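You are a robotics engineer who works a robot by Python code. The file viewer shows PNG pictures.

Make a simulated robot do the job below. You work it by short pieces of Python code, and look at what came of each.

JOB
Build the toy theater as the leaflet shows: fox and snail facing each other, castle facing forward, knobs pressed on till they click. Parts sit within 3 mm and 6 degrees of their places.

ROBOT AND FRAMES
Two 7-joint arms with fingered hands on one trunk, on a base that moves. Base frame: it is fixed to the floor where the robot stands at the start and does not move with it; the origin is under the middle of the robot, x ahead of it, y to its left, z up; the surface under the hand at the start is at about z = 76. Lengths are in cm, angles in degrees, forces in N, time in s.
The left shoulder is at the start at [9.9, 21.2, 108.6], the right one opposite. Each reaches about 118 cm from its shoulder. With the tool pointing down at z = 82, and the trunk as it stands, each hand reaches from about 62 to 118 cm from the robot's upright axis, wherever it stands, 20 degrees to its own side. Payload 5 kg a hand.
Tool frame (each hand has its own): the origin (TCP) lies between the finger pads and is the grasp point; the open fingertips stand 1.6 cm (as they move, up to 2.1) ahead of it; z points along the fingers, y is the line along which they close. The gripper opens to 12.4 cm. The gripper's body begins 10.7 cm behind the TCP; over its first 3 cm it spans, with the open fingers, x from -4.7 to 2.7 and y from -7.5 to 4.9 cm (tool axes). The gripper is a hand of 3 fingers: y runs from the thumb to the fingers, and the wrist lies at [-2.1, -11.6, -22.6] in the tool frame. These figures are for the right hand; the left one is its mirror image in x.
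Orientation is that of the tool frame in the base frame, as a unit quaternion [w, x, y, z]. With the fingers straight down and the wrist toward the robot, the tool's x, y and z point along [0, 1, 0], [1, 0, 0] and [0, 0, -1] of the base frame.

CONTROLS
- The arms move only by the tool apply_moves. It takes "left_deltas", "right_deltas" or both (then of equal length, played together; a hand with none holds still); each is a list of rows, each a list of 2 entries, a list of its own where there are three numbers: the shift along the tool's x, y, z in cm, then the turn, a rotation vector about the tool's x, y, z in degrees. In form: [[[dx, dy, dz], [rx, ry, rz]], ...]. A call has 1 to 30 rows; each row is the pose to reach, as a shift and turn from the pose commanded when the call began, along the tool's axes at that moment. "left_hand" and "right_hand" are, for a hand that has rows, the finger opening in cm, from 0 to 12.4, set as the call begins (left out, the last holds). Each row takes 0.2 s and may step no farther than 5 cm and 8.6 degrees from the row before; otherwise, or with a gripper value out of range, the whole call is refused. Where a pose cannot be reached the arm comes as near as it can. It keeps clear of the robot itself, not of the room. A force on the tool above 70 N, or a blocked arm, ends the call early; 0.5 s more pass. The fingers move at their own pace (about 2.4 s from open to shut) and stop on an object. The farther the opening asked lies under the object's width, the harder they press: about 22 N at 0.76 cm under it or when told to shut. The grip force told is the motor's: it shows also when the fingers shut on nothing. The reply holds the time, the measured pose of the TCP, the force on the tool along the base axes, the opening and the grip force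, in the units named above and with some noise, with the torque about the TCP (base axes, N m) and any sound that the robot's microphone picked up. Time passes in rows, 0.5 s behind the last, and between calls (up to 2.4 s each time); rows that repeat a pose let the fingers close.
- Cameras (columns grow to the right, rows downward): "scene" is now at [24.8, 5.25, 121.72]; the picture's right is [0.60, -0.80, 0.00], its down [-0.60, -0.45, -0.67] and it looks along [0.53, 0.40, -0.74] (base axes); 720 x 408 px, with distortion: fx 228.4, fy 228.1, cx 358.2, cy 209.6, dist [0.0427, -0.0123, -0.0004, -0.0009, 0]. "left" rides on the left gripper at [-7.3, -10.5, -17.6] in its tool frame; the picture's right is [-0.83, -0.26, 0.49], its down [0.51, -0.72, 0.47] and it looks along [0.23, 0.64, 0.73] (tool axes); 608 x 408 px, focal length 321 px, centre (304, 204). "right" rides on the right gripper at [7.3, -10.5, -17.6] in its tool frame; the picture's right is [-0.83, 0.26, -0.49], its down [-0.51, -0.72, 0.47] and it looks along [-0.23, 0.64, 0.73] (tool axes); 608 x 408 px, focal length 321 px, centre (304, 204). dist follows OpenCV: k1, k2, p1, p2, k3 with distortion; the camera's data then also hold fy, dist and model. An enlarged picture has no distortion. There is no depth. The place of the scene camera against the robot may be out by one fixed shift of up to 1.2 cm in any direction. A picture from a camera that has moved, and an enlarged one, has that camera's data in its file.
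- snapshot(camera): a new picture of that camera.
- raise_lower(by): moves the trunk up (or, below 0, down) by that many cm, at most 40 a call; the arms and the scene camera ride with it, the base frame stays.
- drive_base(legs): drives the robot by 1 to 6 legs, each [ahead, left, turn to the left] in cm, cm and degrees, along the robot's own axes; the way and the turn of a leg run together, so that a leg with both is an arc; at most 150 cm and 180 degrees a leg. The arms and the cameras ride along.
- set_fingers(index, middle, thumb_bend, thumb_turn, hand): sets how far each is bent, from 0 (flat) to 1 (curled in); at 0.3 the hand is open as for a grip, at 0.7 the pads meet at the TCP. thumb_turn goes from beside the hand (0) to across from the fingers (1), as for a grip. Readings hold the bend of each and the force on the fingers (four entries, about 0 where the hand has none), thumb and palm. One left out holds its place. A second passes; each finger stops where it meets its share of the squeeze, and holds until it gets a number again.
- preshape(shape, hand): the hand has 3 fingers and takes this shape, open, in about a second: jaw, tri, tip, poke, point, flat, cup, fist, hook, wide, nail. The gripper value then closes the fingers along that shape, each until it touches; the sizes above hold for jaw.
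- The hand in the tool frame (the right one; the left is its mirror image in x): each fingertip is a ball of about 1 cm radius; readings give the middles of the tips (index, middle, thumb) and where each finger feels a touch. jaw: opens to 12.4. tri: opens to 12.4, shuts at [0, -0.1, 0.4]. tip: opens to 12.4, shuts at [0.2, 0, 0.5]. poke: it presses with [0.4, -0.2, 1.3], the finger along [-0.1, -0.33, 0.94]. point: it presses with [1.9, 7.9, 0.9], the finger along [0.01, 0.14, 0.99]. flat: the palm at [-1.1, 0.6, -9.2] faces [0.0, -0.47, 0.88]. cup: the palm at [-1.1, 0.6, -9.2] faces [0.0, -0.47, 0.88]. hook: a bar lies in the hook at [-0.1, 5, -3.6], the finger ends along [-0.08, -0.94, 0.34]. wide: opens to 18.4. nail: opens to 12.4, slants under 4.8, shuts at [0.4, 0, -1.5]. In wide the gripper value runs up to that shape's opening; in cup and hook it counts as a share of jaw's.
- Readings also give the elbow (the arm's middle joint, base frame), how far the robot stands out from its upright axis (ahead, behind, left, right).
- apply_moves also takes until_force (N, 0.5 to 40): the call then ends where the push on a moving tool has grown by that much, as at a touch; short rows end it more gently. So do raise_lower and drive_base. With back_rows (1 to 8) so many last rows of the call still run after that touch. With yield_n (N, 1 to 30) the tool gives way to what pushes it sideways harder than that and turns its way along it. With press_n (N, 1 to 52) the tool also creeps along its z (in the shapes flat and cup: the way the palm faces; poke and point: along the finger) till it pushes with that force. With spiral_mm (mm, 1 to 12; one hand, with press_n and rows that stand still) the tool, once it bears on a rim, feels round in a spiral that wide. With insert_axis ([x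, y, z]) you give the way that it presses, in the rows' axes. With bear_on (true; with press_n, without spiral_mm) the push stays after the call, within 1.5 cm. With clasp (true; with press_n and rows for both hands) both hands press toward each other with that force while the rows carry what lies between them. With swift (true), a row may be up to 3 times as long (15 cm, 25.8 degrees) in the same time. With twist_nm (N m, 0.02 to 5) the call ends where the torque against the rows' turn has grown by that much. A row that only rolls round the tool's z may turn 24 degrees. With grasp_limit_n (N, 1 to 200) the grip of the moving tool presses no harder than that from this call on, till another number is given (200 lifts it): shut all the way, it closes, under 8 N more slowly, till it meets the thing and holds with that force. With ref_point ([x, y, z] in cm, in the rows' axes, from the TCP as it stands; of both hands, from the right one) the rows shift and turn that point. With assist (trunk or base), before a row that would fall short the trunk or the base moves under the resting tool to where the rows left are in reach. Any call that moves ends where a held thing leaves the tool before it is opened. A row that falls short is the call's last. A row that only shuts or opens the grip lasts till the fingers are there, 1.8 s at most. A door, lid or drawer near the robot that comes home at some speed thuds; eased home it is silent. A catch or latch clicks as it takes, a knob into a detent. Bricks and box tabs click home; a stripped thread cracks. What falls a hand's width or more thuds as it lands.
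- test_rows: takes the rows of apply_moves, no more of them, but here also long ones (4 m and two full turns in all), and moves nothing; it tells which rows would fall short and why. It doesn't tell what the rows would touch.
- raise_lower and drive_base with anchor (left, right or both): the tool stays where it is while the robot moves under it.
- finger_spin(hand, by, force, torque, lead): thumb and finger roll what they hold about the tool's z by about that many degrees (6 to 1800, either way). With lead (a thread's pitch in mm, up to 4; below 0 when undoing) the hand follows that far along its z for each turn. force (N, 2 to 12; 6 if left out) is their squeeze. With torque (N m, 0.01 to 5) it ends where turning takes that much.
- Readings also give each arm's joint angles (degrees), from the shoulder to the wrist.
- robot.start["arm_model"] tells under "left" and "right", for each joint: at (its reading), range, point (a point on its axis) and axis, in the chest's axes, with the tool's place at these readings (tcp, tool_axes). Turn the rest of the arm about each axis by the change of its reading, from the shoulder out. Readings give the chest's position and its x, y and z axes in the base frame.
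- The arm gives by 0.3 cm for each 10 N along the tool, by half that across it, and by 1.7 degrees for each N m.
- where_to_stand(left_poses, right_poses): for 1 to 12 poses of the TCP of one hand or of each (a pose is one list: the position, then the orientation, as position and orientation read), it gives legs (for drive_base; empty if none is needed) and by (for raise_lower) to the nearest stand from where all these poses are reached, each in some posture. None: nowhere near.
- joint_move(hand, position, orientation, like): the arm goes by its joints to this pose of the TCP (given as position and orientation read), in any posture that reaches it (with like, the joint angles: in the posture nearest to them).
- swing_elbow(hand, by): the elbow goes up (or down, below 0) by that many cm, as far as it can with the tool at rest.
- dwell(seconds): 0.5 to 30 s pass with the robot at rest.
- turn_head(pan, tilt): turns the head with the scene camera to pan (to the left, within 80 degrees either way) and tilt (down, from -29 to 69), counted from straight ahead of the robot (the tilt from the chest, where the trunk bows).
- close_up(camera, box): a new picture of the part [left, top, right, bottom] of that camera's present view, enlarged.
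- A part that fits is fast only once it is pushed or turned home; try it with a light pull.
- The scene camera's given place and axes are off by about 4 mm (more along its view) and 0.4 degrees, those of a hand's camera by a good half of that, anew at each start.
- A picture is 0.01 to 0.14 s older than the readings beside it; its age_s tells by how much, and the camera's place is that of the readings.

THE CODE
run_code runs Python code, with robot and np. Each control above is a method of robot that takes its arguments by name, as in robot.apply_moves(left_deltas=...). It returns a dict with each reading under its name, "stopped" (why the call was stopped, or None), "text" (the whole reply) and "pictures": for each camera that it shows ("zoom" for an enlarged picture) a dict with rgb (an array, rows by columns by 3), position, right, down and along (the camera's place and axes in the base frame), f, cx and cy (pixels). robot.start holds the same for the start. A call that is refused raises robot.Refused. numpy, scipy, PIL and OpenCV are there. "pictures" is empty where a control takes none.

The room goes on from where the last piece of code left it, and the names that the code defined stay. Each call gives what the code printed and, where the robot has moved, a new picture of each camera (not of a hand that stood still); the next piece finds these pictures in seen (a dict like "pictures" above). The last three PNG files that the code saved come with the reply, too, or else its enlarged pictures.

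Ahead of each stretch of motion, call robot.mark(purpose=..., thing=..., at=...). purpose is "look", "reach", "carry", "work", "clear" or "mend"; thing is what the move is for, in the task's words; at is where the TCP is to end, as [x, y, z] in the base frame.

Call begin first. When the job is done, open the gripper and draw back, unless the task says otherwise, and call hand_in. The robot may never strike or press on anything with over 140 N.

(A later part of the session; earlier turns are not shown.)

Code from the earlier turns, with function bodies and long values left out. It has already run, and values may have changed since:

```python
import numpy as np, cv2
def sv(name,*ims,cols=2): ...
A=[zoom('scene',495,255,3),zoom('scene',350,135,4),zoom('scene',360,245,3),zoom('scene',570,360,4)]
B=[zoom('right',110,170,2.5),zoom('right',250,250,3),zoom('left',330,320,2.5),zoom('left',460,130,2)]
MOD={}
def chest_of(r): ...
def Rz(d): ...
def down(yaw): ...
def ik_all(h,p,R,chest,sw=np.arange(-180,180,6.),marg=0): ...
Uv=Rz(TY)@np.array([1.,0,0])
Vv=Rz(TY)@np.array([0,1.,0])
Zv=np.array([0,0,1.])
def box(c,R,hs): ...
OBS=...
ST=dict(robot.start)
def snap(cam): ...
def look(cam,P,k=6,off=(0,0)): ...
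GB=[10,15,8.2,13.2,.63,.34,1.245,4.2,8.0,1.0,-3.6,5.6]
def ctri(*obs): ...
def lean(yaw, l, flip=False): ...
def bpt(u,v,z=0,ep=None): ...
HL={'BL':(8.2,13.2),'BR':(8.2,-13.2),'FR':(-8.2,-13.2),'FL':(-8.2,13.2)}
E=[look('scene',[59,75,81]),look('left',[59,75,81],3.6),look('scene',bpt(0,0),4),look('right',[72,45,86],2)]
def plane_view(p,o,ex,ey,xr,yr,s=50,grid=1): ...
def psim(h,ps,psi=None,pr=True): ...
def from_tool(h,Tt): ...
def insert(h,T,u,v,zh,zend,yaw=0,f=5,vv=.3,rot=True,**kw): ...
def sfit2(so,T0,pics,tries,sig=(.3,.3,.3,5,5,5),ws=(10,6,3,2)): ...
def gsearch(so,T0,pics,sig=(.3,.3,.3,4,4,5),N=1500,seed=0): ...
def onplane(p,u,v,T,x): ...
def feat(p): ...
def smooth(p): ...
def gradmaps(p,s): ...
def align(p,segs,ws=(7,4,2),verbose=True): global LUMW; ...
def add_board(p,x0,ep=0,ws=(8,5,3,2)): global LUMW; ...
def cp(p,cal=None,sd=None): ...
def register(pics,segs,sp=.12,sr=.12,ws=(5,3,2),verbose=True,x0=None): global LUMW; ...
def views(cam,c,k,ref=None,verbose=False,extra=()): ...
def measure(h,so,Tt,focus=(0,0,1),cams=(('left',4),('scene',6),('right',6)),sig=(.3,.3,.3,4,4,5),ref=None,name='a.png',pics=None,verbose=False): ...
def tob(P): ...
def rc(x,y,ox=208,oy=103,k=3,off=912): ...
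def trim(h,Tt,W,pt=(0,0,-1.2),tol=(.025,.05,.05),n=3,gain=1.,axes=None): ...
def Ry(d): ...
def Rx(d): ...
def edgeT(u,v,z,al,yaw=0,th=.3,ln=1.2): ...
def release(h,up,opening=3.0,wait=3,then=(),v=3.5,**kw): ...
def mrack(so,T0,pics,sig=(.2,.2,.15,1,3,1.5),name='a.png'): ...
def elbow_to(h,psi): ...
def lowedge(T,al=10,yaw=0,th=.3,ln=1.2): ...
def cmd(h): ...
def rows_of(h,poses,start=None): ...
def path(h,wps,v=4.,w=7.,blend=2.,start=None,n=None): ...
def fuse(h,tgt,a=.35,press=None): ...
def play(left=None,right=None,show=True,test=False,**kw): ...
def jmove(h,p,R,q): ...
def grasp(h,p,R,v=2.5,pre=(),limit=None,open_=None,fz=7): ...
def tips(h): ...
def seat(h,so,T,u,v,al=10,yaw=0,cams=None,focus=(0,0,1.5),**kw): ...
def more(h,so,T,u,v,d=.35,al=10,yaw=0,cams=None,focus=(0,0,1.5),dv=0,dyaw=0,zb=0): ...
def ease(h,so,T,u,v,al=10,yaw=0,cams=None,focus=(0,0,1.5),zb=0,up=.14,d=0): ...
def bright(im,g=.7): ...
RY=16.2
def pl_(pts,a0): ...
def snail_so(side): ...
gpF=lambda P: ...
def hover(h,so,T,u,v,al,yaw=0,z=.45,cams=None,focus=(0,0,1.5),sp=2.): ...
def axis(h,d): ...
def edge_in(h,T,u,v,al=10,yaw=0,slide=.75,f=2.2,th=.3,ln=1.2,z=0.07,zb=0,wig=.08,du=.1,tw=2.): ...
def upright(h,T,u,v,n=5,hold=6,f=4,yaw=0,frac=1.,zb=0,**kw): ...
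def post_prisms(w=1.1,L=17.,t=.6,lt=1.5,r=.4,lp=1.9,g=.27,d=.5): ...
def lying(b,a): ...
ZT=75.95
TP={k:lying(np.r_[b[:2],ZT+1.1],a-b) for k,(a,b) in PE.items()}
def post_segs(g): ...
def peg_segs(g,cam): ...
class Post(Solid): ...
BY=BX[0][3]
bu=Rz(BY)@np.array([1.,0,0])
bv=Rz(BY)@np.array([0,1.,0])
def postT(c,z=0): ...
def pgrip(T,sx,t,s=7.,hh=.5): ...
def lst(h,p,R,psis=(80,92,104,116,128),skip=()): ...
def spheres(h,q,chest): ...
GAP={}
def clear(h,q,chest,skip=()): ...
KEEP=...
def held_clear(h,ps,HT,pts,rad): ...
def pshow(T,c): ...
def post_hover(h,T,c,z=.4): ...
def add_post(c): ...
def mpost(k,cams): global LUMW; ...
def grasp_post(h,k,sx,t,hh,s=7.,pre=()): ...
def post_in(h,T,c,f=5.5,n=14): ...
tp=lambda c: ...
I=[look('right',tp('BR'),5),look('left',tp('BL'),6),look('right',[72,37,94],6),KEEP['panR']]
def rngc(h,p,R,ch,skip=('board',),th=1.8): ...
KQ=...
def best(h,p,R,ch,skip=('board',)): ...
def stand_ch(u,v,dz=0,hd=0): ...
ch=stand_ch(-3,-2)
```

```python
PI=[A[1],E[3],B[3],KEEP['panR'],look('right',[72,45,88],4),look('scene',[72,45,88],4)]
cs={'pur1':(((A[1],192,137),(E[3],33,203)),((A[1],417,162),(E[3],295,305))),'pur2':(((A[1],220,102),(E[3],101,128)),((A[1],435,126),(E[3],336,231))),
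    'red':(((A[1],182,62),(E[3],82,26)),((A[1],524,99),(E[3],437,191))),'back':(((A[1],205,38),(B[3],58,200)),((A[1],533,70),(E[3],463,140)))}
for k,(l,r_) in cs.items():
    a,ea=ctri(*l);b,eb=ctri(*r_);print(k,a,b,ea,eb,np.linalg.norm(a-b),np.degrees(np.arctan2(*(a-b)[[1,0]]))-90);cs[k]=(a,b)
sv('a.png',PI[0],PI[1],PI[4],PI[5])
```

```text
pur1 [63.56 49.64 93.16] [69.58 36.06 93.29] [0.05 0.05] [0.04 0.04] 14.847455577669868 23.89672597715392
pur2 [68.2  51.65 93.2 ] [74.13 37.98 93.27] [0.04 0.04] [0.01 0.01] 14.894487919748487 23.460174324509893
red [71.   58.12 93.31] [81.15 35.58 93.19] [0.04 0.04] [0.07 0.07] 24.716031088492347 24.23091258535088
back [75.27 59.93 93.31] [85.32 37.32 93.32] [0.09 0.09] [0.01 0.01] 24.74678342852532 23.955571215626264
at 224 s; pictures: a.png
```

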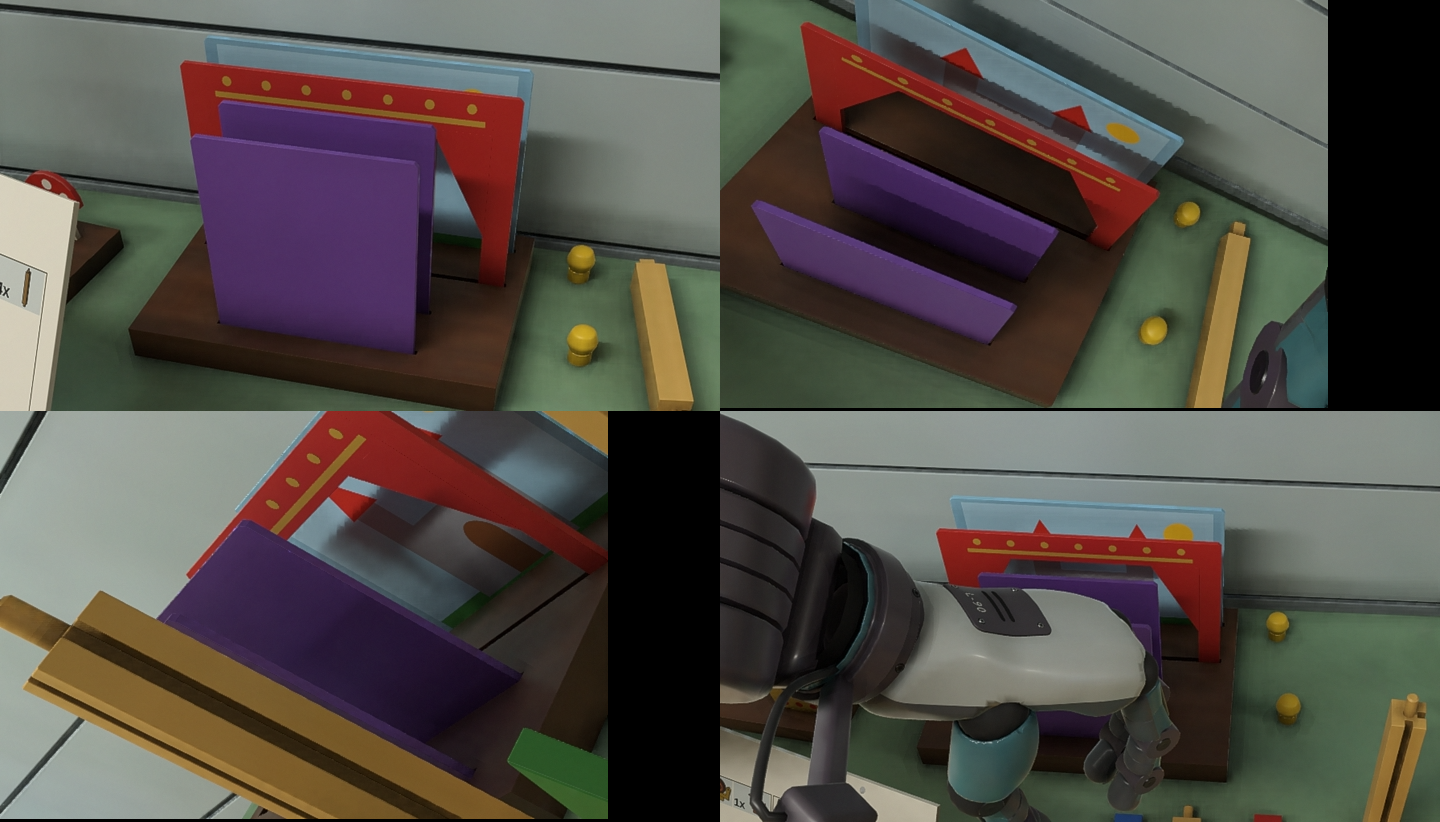

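```python
import inspect, time
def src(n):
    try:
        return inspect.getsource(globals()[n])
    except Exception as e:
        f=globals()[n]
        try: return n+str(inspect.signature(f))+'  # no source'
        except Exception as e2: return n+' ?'
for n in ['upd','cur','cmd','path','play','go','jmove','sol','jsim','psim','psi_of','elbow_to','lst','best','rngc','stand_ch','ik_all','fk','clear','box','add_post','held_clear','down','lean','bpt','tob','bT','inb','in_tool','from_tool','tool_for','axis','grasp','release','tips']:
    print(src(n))
```

```text
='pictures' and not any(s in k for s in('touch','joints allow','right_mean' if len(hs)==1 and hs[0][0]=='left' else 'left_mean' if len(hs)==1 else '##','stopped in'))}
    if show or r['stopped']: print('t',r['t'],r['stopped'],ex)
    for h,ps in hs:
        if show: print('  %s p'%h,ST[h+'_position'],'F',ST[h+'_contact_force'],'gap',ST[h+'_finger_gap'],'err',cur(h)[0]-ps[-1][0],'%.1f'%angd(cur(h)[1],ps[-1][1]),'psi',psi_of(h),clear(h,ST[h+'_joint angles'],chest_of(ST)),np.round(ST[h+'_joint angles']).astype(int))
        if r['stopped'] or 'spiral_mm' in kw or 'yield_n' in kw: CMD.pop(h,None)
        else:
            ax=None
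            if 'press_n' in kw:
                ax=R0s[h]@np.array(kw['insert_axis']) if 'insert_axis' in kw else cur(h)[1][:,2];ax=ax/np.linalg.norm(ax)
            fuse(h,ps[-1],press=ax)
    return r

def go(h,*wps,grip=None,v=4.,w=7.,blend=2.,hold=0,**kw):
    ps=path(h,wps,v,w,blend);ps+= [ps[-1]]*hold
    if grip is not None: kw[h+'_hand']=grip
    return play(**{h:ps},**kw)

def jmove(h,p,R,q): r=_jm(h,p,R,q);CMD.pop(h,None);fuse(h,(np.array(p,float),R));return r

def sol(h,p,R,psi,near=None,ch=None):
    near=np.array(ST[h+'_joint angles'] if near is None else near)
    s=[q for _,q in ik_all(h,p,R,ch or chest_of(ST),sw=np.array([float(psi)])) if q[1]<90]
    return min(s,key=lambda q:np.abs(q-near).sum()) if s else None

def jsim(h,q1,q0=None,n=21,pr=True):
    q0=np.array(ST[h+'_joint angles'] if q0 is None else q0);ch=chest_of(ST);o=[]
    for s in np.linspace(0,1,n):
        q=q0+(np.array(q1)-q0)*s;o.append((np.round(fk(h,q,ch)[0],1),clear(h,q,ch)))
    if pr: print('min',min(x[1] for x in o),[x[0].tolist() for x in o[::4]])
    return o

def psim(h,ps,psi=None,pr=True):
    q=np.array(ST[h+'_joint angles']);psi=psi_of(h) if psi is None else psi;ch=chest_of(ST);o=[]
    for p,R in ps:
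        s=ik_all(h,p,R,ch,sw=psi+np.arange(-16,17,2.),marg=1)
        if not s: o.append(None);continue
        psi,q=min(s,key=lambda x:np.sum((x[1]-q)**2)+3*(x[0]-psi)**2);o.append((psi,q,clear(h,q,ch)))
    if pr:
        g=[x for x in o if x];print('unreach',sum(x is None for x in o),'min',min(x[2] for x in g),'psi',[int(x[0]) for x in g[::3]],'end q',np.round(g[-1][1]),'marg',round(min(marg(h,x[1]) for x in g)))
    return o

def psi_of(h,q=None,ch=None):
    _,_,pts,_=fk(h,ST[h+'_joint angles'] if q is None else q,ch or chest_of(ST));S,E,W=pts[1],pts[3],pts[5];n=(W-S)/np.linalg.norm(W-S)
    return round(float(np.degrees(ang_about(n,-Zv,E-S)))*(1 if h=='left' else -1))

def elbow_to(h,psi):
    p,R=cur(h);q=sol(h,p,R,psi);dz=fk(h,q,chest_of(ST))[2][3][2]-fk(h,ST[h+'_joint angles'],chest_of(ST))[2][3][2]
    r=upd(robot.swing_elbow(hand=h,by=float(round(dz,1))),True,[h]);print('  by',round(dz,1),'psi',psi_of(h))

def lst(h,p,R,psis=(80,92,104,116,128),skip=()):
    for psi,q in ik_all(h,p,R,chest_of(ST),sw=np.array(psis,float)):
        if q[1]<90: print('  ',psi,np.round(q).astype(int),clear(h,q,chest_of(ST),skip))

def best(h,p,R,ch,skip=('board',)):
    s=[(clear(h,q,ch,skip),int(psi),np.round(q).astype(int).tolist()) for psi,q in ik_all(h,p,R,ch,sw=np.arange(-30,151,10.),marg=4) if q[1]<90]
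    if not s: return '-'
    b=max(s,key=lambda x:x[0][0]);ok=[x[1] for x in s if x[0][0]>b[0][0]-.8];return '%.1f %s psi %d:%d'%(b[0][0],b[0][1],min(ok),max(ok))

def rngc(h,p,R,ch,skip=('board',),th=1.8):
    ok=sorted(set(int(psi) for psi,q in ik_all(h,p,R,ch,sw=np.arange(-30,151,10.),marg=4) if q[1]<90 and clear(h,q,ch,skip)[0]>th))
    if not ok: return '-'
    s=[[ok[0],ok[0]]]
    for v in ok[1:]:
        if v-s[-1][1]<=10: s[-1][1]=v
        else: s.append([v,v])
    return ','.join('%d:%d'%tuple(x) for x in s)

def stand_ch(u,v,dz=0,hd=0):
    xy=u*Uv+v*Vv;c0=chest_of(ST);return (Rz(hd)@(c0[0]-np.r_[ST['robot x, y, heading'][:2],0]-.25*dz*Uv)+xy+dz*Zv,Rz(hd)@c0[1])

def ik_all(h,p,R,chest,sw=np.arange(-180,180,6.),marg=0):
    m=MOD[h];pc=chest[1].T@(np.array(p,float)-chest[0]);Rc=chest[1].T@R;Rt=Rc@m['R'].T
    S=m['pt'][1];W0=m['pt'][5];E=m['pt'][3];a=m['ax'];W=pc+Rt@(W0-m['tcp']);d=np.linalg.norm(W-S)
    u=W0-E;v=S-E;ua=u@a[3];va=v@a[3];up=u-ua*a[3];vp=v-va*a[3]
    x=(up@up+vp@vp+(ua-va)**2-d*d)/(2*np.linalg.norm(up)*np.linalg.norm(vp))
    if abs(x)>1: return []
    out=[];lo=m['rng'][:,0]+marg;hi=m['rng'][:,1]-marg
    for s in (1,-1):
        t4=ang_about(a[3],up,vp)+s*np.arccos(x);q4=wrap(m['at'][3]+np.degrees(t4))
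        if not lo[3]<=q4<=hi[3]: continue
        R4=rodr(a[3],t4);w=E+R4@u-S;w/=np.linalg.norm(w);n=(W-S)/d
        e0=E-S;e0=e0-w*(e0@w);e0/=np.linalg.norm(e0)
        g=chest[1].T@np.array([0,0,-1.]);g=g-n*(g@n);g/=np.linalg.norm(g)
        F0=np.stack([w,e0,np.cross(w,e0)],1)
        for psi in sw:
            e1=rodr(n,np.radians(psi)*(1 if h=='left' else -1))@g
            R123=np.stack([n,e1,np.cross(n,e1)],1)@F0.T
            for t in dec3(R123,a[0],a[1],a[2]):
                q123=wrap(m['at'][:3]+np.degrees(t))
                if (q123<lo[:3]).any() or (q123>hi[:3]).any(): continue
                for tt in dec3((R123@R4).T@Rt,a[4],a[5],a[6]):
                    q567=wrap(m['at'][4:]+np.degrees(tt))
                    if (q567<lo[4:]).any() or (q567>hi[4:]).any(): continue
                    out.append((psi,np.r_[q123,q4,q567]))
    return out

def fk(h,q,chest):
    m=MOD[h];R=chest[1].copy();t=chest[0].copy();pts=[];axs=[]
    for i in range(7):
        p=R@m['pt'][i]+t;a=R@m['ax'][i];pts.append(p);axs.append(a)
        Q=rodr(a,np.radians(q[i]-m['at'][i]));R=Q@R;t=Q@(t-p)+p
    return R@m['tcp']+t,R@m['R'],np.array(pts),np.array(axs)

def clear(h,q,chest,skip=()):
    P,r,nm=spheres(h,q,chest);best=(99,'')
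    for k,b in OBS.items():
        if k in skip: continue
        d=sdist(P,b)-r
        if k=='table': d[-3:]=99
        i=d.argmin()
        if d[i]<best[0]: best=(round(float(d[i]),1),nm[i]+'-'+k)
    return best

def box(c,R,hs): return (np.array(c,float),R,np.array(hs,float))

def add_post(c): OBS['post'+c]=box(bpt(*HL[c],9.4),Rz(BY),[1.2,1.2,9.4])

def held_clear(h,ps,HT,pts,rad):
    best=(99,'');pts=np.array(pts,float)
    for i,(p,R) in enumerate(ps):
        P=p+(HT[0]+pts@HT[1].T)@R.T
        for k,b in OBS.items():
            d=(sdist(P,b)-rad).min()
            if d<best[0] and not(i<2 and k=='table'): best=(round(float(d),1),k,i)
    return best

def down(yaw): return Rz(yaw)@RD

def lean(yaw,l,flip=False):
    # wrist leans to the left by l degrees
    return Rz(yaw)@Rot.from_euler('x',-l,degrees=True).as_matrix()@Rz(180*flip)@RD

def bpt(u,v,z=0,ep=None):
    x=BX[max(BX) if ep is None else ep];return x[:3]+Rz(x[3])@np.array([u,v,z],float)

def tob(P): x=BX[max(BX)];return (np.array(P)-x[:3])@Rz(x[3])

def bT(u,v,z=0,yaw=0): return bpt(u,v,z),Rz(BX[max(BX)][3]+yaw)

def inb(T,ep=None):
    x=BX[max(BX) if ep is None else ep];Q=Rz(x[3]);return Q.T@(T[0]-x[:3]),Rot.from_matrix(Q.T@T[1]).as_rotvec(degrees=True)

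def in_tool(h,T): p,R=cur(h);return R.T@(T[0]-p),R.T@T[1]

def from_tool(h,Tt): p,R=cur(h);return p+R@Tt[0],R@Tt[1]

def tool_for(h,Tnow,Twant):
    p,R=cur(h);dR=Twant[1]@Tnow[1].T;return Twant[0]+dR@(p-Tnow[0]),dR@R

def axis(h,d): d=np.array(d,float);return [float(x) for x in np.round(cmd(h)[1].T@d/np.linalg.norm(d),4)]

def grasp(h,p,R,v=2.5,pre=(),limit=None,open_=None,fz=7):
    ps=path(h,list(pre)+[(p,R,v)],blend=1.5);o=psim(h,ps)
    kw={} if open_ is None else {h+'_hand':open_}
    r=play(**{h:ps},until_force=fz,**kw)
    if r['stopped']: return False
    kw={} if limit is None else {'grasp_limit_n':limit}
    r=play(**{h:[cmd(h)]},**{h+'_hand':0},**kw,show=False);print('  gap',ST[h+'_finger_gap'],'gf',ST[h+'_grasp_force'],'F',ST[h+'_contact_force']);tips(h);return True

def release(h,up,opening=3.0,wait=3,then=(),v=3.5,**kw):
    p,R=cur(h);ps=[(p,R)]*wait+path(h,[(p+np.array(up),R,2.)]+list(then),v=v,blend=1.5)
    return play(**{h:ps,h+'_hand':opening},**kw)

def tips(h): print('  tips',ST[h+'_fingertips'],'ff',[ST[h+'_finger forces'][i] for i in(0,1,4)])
at 224 s; pictures: none, as the robot has not moved
```

```python
S=snap('scene');L=snap('left');Rr=snap('right')
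sv('a.png',cv2.resize(S['rgb'],None,fx=2,fy=2,interpolation=cv2.INTER_CUBIC))
sv('b.png',L,Rr)
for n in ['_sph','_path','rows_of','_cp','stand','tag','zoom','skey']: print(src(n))
print({k:(np.round(v[0],1),np.round(v[2],1)) for k,v in OBS.items()})
print(list(PI.keys()) if isinstance(PI,dict) else len(PI), KEEP.keys(), cs)
```

```text
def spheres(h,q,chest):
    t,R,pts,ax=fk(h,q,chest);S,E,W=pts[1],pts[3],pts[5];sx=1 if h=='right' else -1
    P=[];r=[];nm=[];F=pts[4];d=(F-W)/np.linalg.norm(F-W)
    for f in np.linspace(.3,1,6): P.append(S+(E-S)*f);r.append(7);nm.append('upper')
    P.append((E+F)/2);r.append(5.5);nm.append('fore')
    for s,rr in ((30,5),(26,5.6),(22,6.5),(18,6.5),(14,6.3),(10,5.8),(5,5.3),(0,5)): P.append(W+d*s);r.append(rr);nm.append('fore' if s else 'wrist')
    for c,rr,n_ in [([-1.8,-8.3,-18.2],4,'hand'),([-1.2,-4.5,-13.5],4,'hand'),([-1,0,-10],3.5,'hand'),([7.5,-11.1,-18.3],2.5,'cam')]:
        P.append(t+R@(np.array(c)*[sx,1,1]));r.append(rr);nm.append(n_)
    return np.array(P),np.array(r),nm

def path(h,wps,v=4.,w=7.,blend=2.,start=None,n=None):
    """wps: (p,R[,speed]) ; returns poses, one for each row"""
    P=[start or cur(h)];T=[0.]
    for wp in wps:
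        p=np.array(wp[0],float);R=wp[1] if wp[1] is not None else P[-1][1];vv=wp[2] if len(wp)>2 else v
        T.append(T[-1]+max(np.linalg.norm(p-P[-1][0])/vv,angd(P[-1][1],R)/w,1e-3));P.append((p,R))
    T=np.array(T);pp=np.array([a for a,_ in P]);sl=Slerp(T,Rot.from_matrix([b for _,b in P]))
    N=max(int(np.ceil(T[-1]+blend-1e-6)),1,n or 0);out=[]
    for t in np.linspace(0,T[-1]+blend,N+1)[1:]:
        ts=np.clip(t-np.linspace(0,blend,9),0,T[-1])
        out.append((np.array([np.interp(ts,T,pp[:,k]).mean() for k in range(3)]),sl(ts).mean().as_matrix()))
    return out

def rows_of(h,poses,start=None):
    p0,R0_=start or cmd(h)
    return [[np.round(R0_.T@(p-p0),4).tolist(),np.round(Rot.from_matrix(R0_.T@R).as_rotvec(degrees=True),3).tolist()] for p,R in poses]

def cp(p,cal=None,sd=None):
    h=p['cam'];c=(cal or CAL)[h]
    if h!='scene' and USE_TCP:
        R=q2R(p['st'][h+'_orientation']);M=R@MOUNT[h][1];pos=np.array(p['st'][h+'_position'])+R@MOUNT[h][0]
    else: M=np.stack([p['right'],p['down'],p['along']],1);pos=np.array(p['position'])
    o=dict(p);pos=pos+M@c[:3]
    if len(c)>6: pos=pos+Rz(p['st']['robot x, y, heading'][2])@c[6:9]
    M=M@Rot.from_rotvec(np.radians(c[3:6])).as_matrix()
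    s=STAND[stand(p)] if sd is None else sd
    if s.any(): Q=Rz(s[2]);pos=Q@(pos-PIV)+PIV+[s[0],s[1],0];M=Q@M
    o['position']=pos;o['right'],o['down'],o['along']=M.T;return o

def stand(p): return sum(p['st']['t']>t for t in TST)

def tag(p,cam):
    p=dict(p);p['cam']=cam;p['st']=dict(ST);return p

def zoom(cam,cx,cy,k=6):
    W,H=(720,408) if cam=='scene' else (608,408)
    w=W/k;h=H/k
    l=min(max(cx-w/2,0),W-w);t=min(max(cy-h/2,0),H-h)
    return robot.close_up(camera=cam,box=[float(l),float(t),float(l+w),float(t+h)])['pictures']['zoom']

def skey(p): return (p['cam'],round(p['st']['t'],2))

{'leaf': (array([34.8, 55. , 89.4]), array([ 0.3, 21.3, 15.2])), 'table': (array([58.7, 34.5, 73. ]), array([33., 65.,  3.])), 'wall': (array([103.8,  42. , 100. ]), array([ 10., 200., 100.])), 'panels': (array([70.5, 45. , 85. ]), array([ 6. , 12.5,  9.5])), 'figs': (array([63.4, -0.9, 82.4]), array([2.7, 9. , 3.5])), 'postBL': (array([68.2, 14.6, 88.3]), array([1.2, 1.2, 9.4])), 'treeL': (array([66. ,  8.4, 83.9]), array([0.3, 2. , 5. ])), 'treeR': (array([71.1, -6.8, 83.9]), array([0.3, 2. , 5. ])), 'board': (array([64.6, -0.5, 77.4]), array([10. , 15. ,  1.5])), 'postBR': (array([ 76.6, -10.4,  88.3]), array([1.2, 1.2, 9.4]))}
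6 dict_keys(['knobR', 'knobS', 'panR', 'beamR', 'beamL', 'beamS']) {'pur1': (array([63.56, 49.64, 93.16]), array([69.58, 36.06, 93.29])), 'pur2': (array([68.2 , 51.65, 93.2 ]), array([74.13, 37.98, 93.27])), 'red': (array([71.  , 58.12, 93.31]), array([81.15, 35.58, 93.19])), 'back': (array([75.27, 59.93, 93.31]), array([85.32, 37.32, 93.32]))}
at 224 s; pictures: a.png, b.png
```

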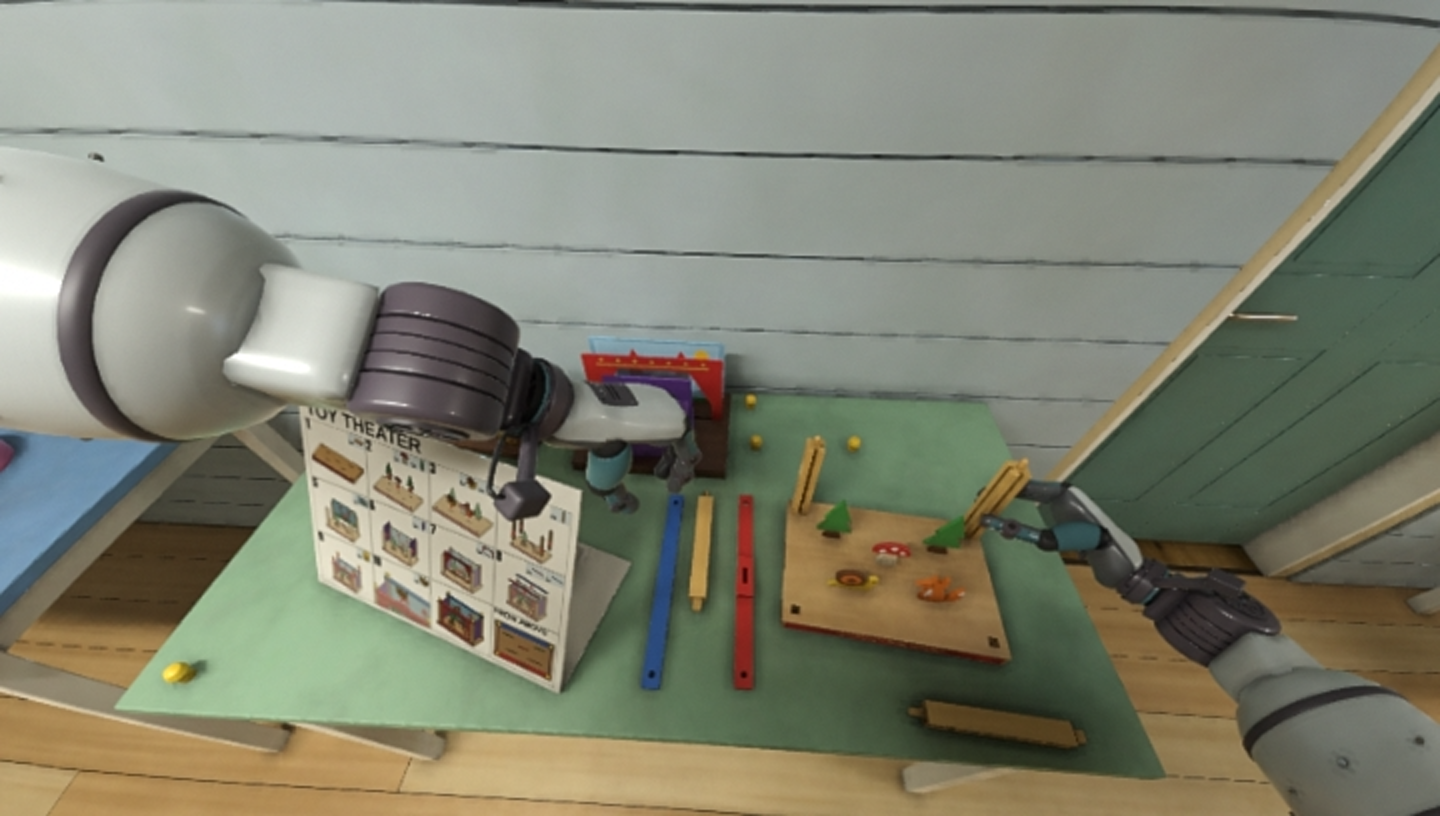

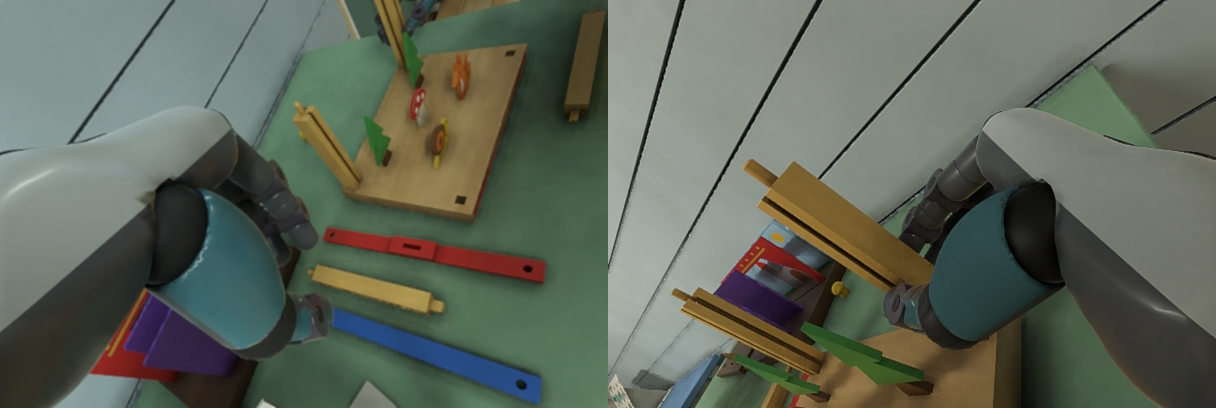

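```python
OBS.pop('panels')
for k,(a,b) in cs.items():
    d=a-b;yw=np.degrees(np.arctan2(d[1],d[0]))-90
    OBS['pan_'+k]=box(np.r_[(a+b)[:2]/2,84.8],Rz(yw),[.25,np.linalg.norm(d)/2+.1,8.5]);print(k,yw)
OBS['rack']=box([73.5,45,77.3],Rz(24),[10.5,13.5,1.4])
GAP['left']=3.9;GAP['right']=3.9
for (u,v) in [(8,-2),(2,-2),(-3,-2)]:
    ch=stand_ch(u,v);print('stand',u,v)
    for h,k,c in [('right','P3','FR'),('left','P3','FL'),('left','P4','FL'),('right','P4','FR')]:
        for sx in (1,-1):
            for t,s in ((0,7),(12,7),(18,11),(0,10)):
                g=pgrip(TP[k],sx,t,s=s,hh=.62);pl=pgrip(postT(c),sx,t,s=s,hh=.62)
                a=best(h,*g,ch);b=best(h,*pl,ch)
                if a!='-' and b!='-' and float(a.split()[0])>.5 and float(b.split()[0])>.5: print('  ',h,k,c,sx,t,s,'|',a,'|',b,'|',rngc(h,*g,ch),'|',rngc(h,*pl,ch))
```

```text
pur1 23.89672597715392
pur2 23.460174324509893
red 24.23091258535088
back 23.955571215626264
stand 8 -2
   right P3 FR 1 12 7 | 2.8 wrist-leaf psi 90:140 | 3.7 tip-figs psi -10:80 | 90:140 | -10:80
   right P3 FR 1 0 10 | 1.2 wrist-leaf psi 90:140 | 4.6 tip-figs psi -10:80 | - | -10:80
   right P3 FR -1 0 7 | 1.1 wrist-postBL psi -20:130 | 1.5 cam-table psi 10:150 | - | -
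   left P3 FL 1 12 7 | 1.7 cam-leaf psi 120:130 | 1.2 fore-leaf psi 130:130 | - | -
   left P3 FL 1 18 11 | 2.2 wrist-pan_pur1 psi 110:130 | 3.8 fore-leaf psi 130:130 | 110:130 | 120:130
   left P3 FL -1 0 7 | 0.8 cam-postBL psi 100:130 | 0.8 wrist-leaf psi -20:30 | - | -
   left P3 FL -1 12 7 | 0.8 wrist-postBL psi 100:130 | 1.3 wrist-leaf psi -20:60 | - | -
   left P3 FL -1 0 10 | 1.2 cam-postBL psi 90:130 | 1.0 wrist-leaf psi -20:50 | - | -
   left P4 FL 1 12 7 | 7.9 hand-table psi -30:100 | 1.2 fore-leaf psi 130:130 | -30:40,80:100 | -
   left P4 FL 1 18 11 | 7.5 hand-table psi -30:110 | 3.8 fore-leaf psi 130:130 | -30:30,90:110 | 120:130
   left P4 FL -1 0 7 | 7.7 hand-figs psi 80:90 | 0.8 wrist-leaf psi -20:30 | 30:90 | -
   left P4 FL -1 12 7 | 6.1 cam-figs psi 20:110 | 1.3 wrist-leaf psi -20:60 | 20:40,80:110 | -
   left P4 FL -1 18 11 | 5.0 cam-figs psi 20:130 | 3.2 wrist-leaf psi -20:80 | 20:30,90:130 | -20:100
   left P4 FL -1 0 10 | 6.7 hand-figs psi 30:110 | 1.0 wrist-leaf psi -20:50 | 30:110 | -
   right P4 FR 1 0 7 | 8.3 hand-table psi 0:120 | 3.7 tip-figs psi -10:80 | 0:120 | -10:80
   right P4 FR -1 0 7 | 6.9 hand-figs psi 80:120 | 1.5 cam-table psi 10:150 | 80:120 | -
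   right P4 FR -1 12 7 | 6.2 hand-figs psi 90:120 | 3.5 tip-figs psi 0:140 | 90:120 | 0:140
   right P4 FR -1 18 11 | 6.1 hand-figs psi 90:120 | 4.9 tip-figs psi 0:120 | 90:120 | 0:120
   right P4 FR -1 0 10 | 6.5 hand-figs psi 80:120 | 3.8 cam-table psi 10:140 | 80:120 | 10:140
stand 2 -2
   right P3 FR 1 12 7 | 2.8 wrist-leaf psi 90:140 | 3.7 tip-figs psi -10:90 | 90:140 | -10:90
   right P3 FR 1 0 10 | 1.2 wrist-leaf psi 90:140 | 4.6 tip-figs psi -10:80 | - | -10:80
   right P3 FR -1 0 7 | 1.1 wrist-postBL psi -20:130 | 1.5 cam-table psi 0:140 | - | -
   left P3 FL 1 18 11 | 2.2 wrist-pan_pur1 psi 120:130 | 2.7 fore-leaf psi 130:130 | 120:130 | 130:130
   left P3 FL -1 0 7 | 0.8 cam-postBL psi 100:130 | 0.8 wrist-leaf psi -20:30 | - | -
   left P3 FL -1 12 7 | 0.8 wrist-postBL psi 100:130 | 1.3 wrist-leaf psi -20:60 | - | -
   left P3 FL -1 0 10 | 1.2 cam-postBL psi 100:130 | 1.0 wrist-leaf psi -20:60 | - | -
   left P4 FL 1 18 11 | 7.5 hand-table psi -30:120 | 2.7 fore-leaf psi 130:130 | -30:50,90:120 | 130:130
   left P4 FL -1 0 7 | 7.7 hand-figs psi 30:100 | 0.8 wrist-leaf psi -20:30 | 30:100 | -
   left P4 FL -1 12 7 | 6.1 cam-figs psi 20:110 | 1.3 wrist-leaf psi -20:60 | 20:110 | -
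   left P4 FL -1 18 11 | 5.0 cam-figs psi 20:130 | 3.2 wrist-leaf psi -20:100 | 20:50,90:130 | -20:120
   left P4 FL -1 0 10 | 6.7 hand-figs psi 40:110 | 1.0 wrist-leaf psi -20:60 | 40:110 | -
   right P4 FR 1 0 7 | 8.3 hand-table psi -10:120 | 3.7 tip-figs psi -20:80 | -10:120 | -20:80
   right P4 FR 1 12 7 | 8.3 hand-table psi -10:120 | 3.7 tip-figs psi -10:90 | -10:120 | -10:90
   right P4 FR 1 18 11 | 8.1 hand-table psi -10:120 | 5.1 tip-figs psi -10:80 | -10:120 | -10:80
   right P4 FR 1 0 10 | 8.3 hand-table psi -10:120 | 4.6 tip-figs psi -10:80 | -10:120 | -10:80
   right P4 FR -1 0 7 | 6.9 hand-figs psi 80:120 | 1.5 cam-table psi 0:140 | 80:120 | -
   right P4 FR -1 12 7 | 6.2 hand-figs psi 90:120 | 3.5 tip-figs psi -10:130 | 90:120 | -10:130
   right P4 FR -1 18 11 | 6.1 hand-figs psi 90:120 | 4.9 tip-figs psi -10:120 | 90:120 | -10:120
   right P4 FR -1 0 10 | 6.5 hand-figs psi 80:120 | 3.8 cam-table psi 0:130 | 80:120 | 0:130
stand -3 -2
   right P3 FR 1 12 7 | 2.8 fore-leaf psi 90:140 | 3.7 tip-figs psi -20:90 | 90:140 | -20:90
   right P3 FR 1 0 10 | 1.2 wrist-leaf psi 90:140 | 4.6 tip-figs psi -20:80 | - | -20:80
   right P3 FR -1 0 7 | 1.1 wrist-postBL psi -20:130 | 1.5 cam-table psi -10:130 | - | -
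   left P3 FL 1 18 11 | 2.2 wrist-pan_pur1 psi 120:130 | 1.8 fore-leaf psi 130:130 | 120:130 | -
   left P3 FL -1 0 7 | 0.8 cam-postBL psi 100:130 | 0.8 wrist-leaf psi -20:40 | - | -
   left P3 FL -1 12 7 | 0.8 wrist-postBL psi 100:130 | 1.3 wrist-leaf psi -20:80 | - | -
   left P3 FL -1 0 10 | 1.2 cam-postBL psi 100:130 | 1.0 wrist-leaf psi -20:60 | - | -
   left P4 FL 1 18 11 | 7.5 hand-table psi -20:120 | 1.8 fore-leaf psi 130:130 | -20:120 | -
   left P4 FL -1 0 7 | 7.7 hand-figs psi 40:90 | 0.8 wrist-leaf psi -20:40 | 40:90 | -
   left P4 FL -1 12 7 | 6.1 cam-figs psi 20:120 | 1.3 wrist-leaf psi -20:80 | 20:120 | -
   left P4 FL -1 18 11 | 5.0 cam-figs psi 20:130 | 3.2 wrist-leaf psi -20:120 | 20:130 | -20:120
   left P4 FL -1 0 10 | 6.7 hand-figs psi 40:110 | 1.0 wrist-leaf psi -20:60 | 40:110 | -
   right P4 FR 1 0 7 | 8.3 hand-table psi -10:120 | 3.7 tip-figs psi -20:90 | -10:120 | -20:90
   right P4 FR 1 12 7 | 8.3 hand-table psi -10:120 | 3.7 tip-figs psi -20:90 | -10:120 | -20:90
   right P4 FR 1 18 11 | 8.1 hand-table psi -10:120 | 5.1 tip-figs psi -20:90 | -10:120 | -20:90
   right P4 FR 1 0 10 | 8.3 hand-table psi -10:120 | 4.6 tip-figs psi -20:80 | -10:120 | -20:80
   right P4 FR -1 0 7 | 6.9 hand-figs psi 80:120 | 1.5 cam-table psi -10:130 | 80:120 | -
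   right P4 FR -1 12 7 | 6.2 hand-figs psi 90:120 | 3.5 tip-figs psi -10:130 | 90:120 | -10:130
   right P4 FR -1 18 11 | 6.1 hand-figs psi 90:130 | 4.9 tip-figs psi -20:120 | 90:130 | -20:120
   right P4 FR -1 0 10 | 6.5 hand-figs psi 80:120 | 3.8 cam-table psi -10:130 | 80:120 | -10:130
at 224 s; pictures: none, as the robot has not moved
```

```python
print(GB)
add_post('FL');add_post('FR')
GAP['left']=2;GAP['right']=2
pc_={k:(a+b)/2 for k,(a,b) in cs.items()}
for (u,v,dz) in [(8,-2,0),(2,-2,0),(-3,-2,0)]:
    ch=stand_ch(u,v,dz);print('stand',u,v,dz)
    for h in ('left','right'):
        for k in ('back','red','pur1'):
            p=pc_[k].copy();p[2]=91
            print('  ',h,'pick',k,rngc(h,p,down(24),ch,skip=('pan_'+k,)),'| up',rngc(h,p+18*Zv,down(24),ch))
        for nm,(bu_,bv_),yws in (('rear',(8.2,0),(0,)),('front',(-8.2,0),(0,)),('L',(0,13.2),(90,-90)),('R',(0,-13.2),(90,-90))):
            for yw in yws:
                print('  ',h,'place',nm,yw,rngc(h,bpt(bu_,bv_,14.6),down(BY+yw),ch),'| up',rngc(h,bpt(bu_,bv_,34),down(BY+yw),ch))
OBS.pop('postFL');OBS.pop('postFR')
```

```text
[10, 15, 8.2, 13.2, 0.63, 0.34, 1.245, 4.2, 8.0, 1.0, -3.6, 5.6]
stand 8 -2 0
   left pick back - | up -20:-20,40:130
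   left pick red - | up -20:-20,40:130
   left pick pur1 - | up 40:120
   left place rear 0 80:150 | up 70:150
   left place front 0 -10:0,80:140 | up 90:150
   left place L 90 100:150 | up 120:150
   left place L -90 70:140 | up 50:140
   left place R 90 - | up -
   left place R -90 70:150 | up 30:150
   right pick back - | up 20:150
   right pick red - | up 30:150
   right pick pur1 - | up 40:150
   right place rear 0 -20:120 | up 50:110
   right place front 0 - | up -
   right place L 90 50:120 | up 40:120
   right place L -90 100:140 | up 120:150
   right place R 90 40:110 | up 50:90
   right place R -90 100:120 | up 110:110
stand 2 -2 0
   left pick back - | up -20:-20,30:130
   left pick red - | up -20:-20,30:130
   left pick pur1 - | up -20:-20,20:130
   left place rear 0 30:30,70:150 | up 60:150
   left place front 0 0:10,70:150 | up 90:150
   left place L 90 110:150 | up 120:150
   left place L -90 10:10,70:140 | up 30:140
   left place R 90 - | up -
   left place R -90 30:40,70:150 | up 30:150
   right pick back - | up 10:150
   right pick red - | up 10:150
   right pick pur1 - | up 10:10,30:150
   right place rear 0 -20:120 | up 50:120
   right place front 0 - | up -
   right place L 90 50:120 | up 30:120
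   right place L -90 100:140 | up 120:150
   right place R 90 40:110 | up 50:100
   right place R -90 -20:-20,100:120 | up 110:120
stand -3 -2 0
   left pick back - | up -30:130
   left pick red - | up -20:130
   left pick pur1 - | up -20:130
   left place rear 0 10:150 | up 40:150
   left place front 0 0:150 | up 80:150
   left place L 90 110:150 | up 120:150
   left place L -90 10:10,70:140 | up 30:140
   left place R 90 - | up -
   left place R -90 20:150 | up 30:150
   right pick back - | up 10:140
   right pick red - | up 10:150
   right pick pur1 - | up 10:150
   right place rear 0 -20:120 | up 40:120
   right place front 0 -20:110 | up 60:110
   right place L 90 20:20,40:130 | up 30:120
   right place L -90 100:140 | up 120:150
   right place R 90 30:120 | up 40:110
   right place R -90 -20:-20,100:120 | up 110:120
at 224 s; pictures: none, as the robot has not moved
```

```python
GAP['right']=4.2;GAP['left']=3.9
h='right';p,R=cmd(h)
for t in (0,8):
  g=pgrip(TP['P4'],1,t,s=7,hh=.62);pl=pgrip(postT('FR',1.6+1.2),1,t,s=7,hh=.62)
  w=[(p-4.5*bv,R,2.),(p-9*bv-8*bu+.5*Zv,R),(g[0]+5*Zv-3*Vv,g[1]),(g[0]+3.5*Zv,g[1])]
  ps=path(h,w);o=psim(h,ps);print(len(ps),[None if x is None else int(x[0]) for x in o])
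  for dz in (0,3,5,7,9): print(dz,rngc(h,g[0]+dz*Zv,g[1],chest_of(ST)))
  lst(h,*g,psis=(0,20,40,60,80,100));lst(h,*pl,psis=(0,20,40,60,80,100))
print(MOD[h]['rng'])
```

```text
unreach 2 min (0.6, 'tip-postBR') psi [77, 79, 85, 91, 93, 87] end q [-36.  52.  21. 142.  24. -52.  40.] marg 2
19 [77, 77, 77, 79, 81, 83, 85, 87, 89, 91, 93, 95, 93, 91, 89, 87, 85, None, None]
0 0:120
3 -
5 -
7 -
9 -
   0.0 [  -1  -18   39  140 -157   83  142] (2.9, 'tip-board')
   0.0 [ -1 -18  39 140  23 -83 -38] (2.9, 'tip-board')
   20.0 [ -11   -3   29  140 -155   75  160] (2.9, 'tip-board')
   20.0 [-11  -3  29 140  25 -75 -20] (2.9, 'tip-board')
   40.0 [-19  13  21 140  24 -67  -1] (2.9, 'tip-board')
   60.0 [ -25   31   14  140 -159   60 -161] (2.9, 'tip-board')
   60.0 [-25  31  14 140  21 -60  19] (2.9, 'tip-board')
   80.0 [-29  48   9 140  14 -54  41] (2.9, 'tip-board')
   100.0 [-33  66   3 140   4 -51  65] (2.9, 'tip-board')
   0.0 [-21  -3   4 128  86  35   5] (4.4, 'tip-figs')
   20.0 [-20  14  -6 128  94  54   5] (4.4, 'tip-figs')
   40.0 [-16  31 -18 128 100  72   7] (4.4, 'tip-figs')
   60.0 [ -7  46 -34 128 107  90  12] (4.4, 'tip-figs')
   60.0 [  -7   46  -34  128  -73  -90 -168] (4.4, 'tip-figs')
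   80.0 [ 14  58 -61 128 116 108  18] (4.4, 'tip-figs')
   80.0 [  14   58  -61  128  -64 -108 -162] (4.4, 'tip-figs')
unreach 3 min (0.6, 'tip-postBR') psi [77, 79, 85, 91, 99, 91] end q [-36.  55.  20. 142.  21. -54.  44.] marg 2
21 [77, 77, 77, 79, 81, 83, 85, 87, 89, 91, 95, 99, 99, 95, 93, 91, 89, 87, None, None, None]
0 -
3 -
5 -
7 -
9 -
   0.0 [ -5 -17  32 142  15 -76 -36] (2.9, 'tip-board')
   20.0 [-14  -1  22 142  14 -72 -17] (2.9, 'tip-board')
   40.0 [-19  16  15 142  12 -67   4] (2.9, 'tip-board')
   60.0 [-23  34   8 142   8 -64  25] (2.9, 'tip-board')
   80.0 [-25  52   1 142   3 -62  46] (2.9, 'tip-board')
   100.0 [-23  70 -10 142  -3 -62  68] (2.9, 'tip-board')
   0.0 [-21  -3   4 132 102  36 -15] (4.4, 'tip-figs')
   0.0 [-21  -3   4 132 -78 -36 165] (4.4, 'tip-figs')
   20.0 [-21  14  -6 132 105  55  -9] (4.4, 'tip-figs')
   20.0 [-21  14  -6 132 -75 -55 171] (4.4, 'tip-figs')
   40.0 [-17  31 -17 132 109  73  -3] (4.4, 'tip-figs')
   60.0 [ -8  48 -32 132 114  90   4] (4.4, 'tip-figs')
   80.0 [ 14  60 -59 132 122 107  13] (4.4, 'tip-figs')
   80.0 [  14   60  -59  132  -58 -107 -167] (4.4, 'tip-figs')
[[ -66.  170.]
 [ -23.  147.]
 [-147.  147.]
 [   2.  144.]
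 [-164.  164.]
 [-115.  115.]
 [-172.  172.]]
at 224 s; pictures: none, as the robot has not moved
```

```python
for dz in (0,6.5):
    ch=stand_ch(8,-2,dz);print('dz',dz)
    GAP['right']=4.2;GAP['left']=3.9
    for t in (0,8):
        g=pgrip(TP['P4'],1,t,s=7,hh=.62);pl=pgrip(postT('FR'),1,t,s=7,hh=.62)
        print(' P4',t,[rngc('right',g[0]+z*Zv,g[1],ch) for z in (0,3,6,9)],rngc('right',*pl,ch),rngc('right',pl[0]+4*Zv,pl[1],ch))
    for sx in (1,-1):
      for t,s in ((12,7),(15,8),(18,8),(18,11),(24,8),(10,10)):
        g=pgrip(TP['P3'],sx,t,s=s,hh=.62);pl=pgrip(postT('FL'),sx,t,s=s,hh=.62)
        print(' P3',sx,t,s,best('left',*g,ch),'|',best('left',*pl,ch),'|',rngc('left',*g,ch),'|',rngc('left',*pl,ch))
    GAP['left']=2;GAP['right']=2
    add_post('FL');add_post('FR');h='left'
    for k in ('back','pur1'):
        p=pc_[k].copy();p[2]=91
        print('  ',h,'pick',k,rngc(h,p,down(24),ch,skip=('pan_'+k,),th=.5),'| up',rngc(h,p+18*Zv,down(24),ch))
    for nm,(bu_,bv_),yw in (('rear',(8.2,0),0),('front',(-8.2,0),0),('L',(0,13.2),-90),('R',(0,-13.2),-90)):
        print('  ',h,'place',nm,yw,rngc(h,bpt(bu_,bv_,14.6),down(BY+yw),ch),'| up',rngc(h,bpt(bu_,bv_,34),down(BY+yw),ch))
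    OBS.pop('postFL');OBS.pop('postFR')
    print('  crown',[rngc('left',np.array([57.95,67.78,z]),lean(RY,-22,1),ch,th=1) for z in (80.5,86)])
    print('  knob4',[(y,rngc('left',np.array([9,79,78.]),down(y),ch,th=1)) for y in (-30,0,30,60,90)])
```

```text
dz 0
 P4 0 ['0:120', '-', '-', '-'] -10:80 -10:80
 P4 8 ['-', '-', '-', '-'] -10:80 -10:80
 P3 1 12 7 1.7 cam-leaf psi 120:130 | 1.2 fore-leaf psi 130:130 | - | -
 P3 1 15 8 3.3 cam-leaf psi 120:130 | 2.0 fore-leaf psi 130:130 | 120:130 | 130:130
 P3 1 18 8 4.1 cam-leaf psi 130:130 | 2.5 fore-leaf psi 130:130 | 120:130 | 130:130
 P3 1 18 11 2.2 wrist-pan_pur1 psi 110:130 | 3.8 fore-leaf psi 130:130 | 110:130 | 120:130
 P3 1 24 8 2.1 wrist-pan_pur1 psi 110:130 | 3.8 fore-leaf psi 130:130 | 120:130 | 120:130
 P3 1 10 10 3.6 cam-leaf psi 120:130 | 1.8 fore-leaf psi 130:130 | 120:130 | -
 P3 -1 12 7 0.8 wrist-postBL psi 100:130 | 1.3 wrist-leaf psi -20:60 | - | -
 P3 -1 15 8 -0.7 wrist-postBL psi 100:130 | 1.9 wrist-leaf psi -20:70 | - | -20:40
 P3 -1 18 8 -1.4 wrist-postBL psi 100:130 | 2.4 wrist-leaf psi -20:70 | - | -20:60
 P3 -1 18 11 -1.4 wrist-postBL psi 100:130 | 3.2 wrist-leaf psi -20:80 | - | -20:100
 P3 -1 24 8 -1.7 wrist-postBL psi 100:130 | 3.4 wrist-leaf psi -20:60 | - | -20:90
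 P3 -1 10 10 -0.6 wrist-postBL psi 100:130 | 1.7 wrist-leaf psi -20:70 | - | -
   left pick back -20:-20,70:130 | up -20:-20,40:130
   left pick pur1 70:120 | up 40:120
   left place rear 0 80:150 | up 70:150
   left place front 0 -10:0,80:140 | up 90:150
   left place L -90 70:140 | up 50:140
   left place R -90 70:150 | up 30:150
  crown ['100:130', '110:130']
  knob4 [(-30, '30:110'), (0, '10:110'), (30, '-30:110'), (60, '-30:110'), (90, '-30:110')]
dz 6.5
 P4 0 ['0:130', '0:130', '0:120', '-'] -20:80 -10:80
 P4 8 ['0:130', '0:130', '0:120', '-'] -10:90 -10:80
 P3 1 12 7 1.7 cam-leaf psi 120:130 | 1.1 fore-leaf psi 130:130 | - | -
 P3 1 15 8 3.3 cam-leaf psi 120:130 | 1.8 fore-leaf psi 130:130 | 120:130 | -
 P3 1 18 8 4.1 cam-leaf psi 130:130 | 2.4 fore-leaf psi 130:130 | 120:130 | 130:130
 P3 1 18 11 2.2 wrist-pan_pur1 psi 110:130 | 3.8 fore-leaf psi 130:130 | 110:130 | 120:130
 P3 1 24 8 2.1 wrist-pan_pur1 psi 110:130 | 3.7 fore-leaf psi 130:130 | 120:130 | 120:130
 P3 1 10 10 3.6 cam-leaf psi 120:130 | 1.7 fore-leaf psi 130:130 | 120:130 | -
 P3 -1 12 7 0.8 wrist-postBL psi 90:130 | 1.3 wrist-leaf psi -20:70 | - | -
 P3 -1 15 8 -0.7 wrist-postBL psi 90:130 | 1.9 wrist-leaf psi -20:80 | - | -20:60
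 P3 -1 18 8 -1.3 wrist-postBL psi 90:130 | 2.4 wrist-leaf psi -20:80 | - | -20:70
 P3 -1 18 11 -1.4 wrist-postBL psi 90:130 | 3.2 wrist-leaf psi -20:90 | - | -20:120
 P3 -1 24 8 -1.7 wrist-postBL psi 90:130 | 3.4 wrist-leaf psi -20:80 | - | -20:100
 P3 -1 10 10 -0.6 wrist-postBL psi 90:130 | 1.7 wrist-leaf psi -20:80 | - | -
   left pick back 60:130 | up -20:-20,20:130
   left pick pur1 60:130 | up -20:120
   left place rear 0 0:40,60:150 | up 60:150
   left place front 0 -10:50,70:140 | up 90:150
   left place L -90 0:10,60:130 | up 30:140
   left place R -90 20:30,60:140 | up 20:150
  crown ['90:140', '100:140']
  knob4 [(-30, '20:130'), (0, '-10:120'), (30, '-30:120'), (60, '-30:120'), (90, '-30:120')]
at 224 s; pictures: none, as the robot has not moved
```

```python
c=np.array([54,23.,76.7])
pl=views('left',c,1.5,verbose=True);ps_=views('scene',c,4,verbose=True)
a=Rz(24)[:,0];b=Rz(24)[:,1]
o=np.array([52,23.,ZT+.8])
sv('a.png',bright(plane_view(pl[0],o,-b,a,(-11,11),(-17,17),s=30,grid=2)),bright(plane_view(ps_[0],o,-b,a,(-11,11),(-17,17),s=30,grid=2)))
```

```text
reg left [ 0.03  0.01  0.2  -0.04  0.03  0.07] [44, 25, 94]
reg scene [-0.03 -0.01 -0.04 -0.01  0.05  0.  ] [62, 61, 73]
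at 224 s; pictures: a.png
```

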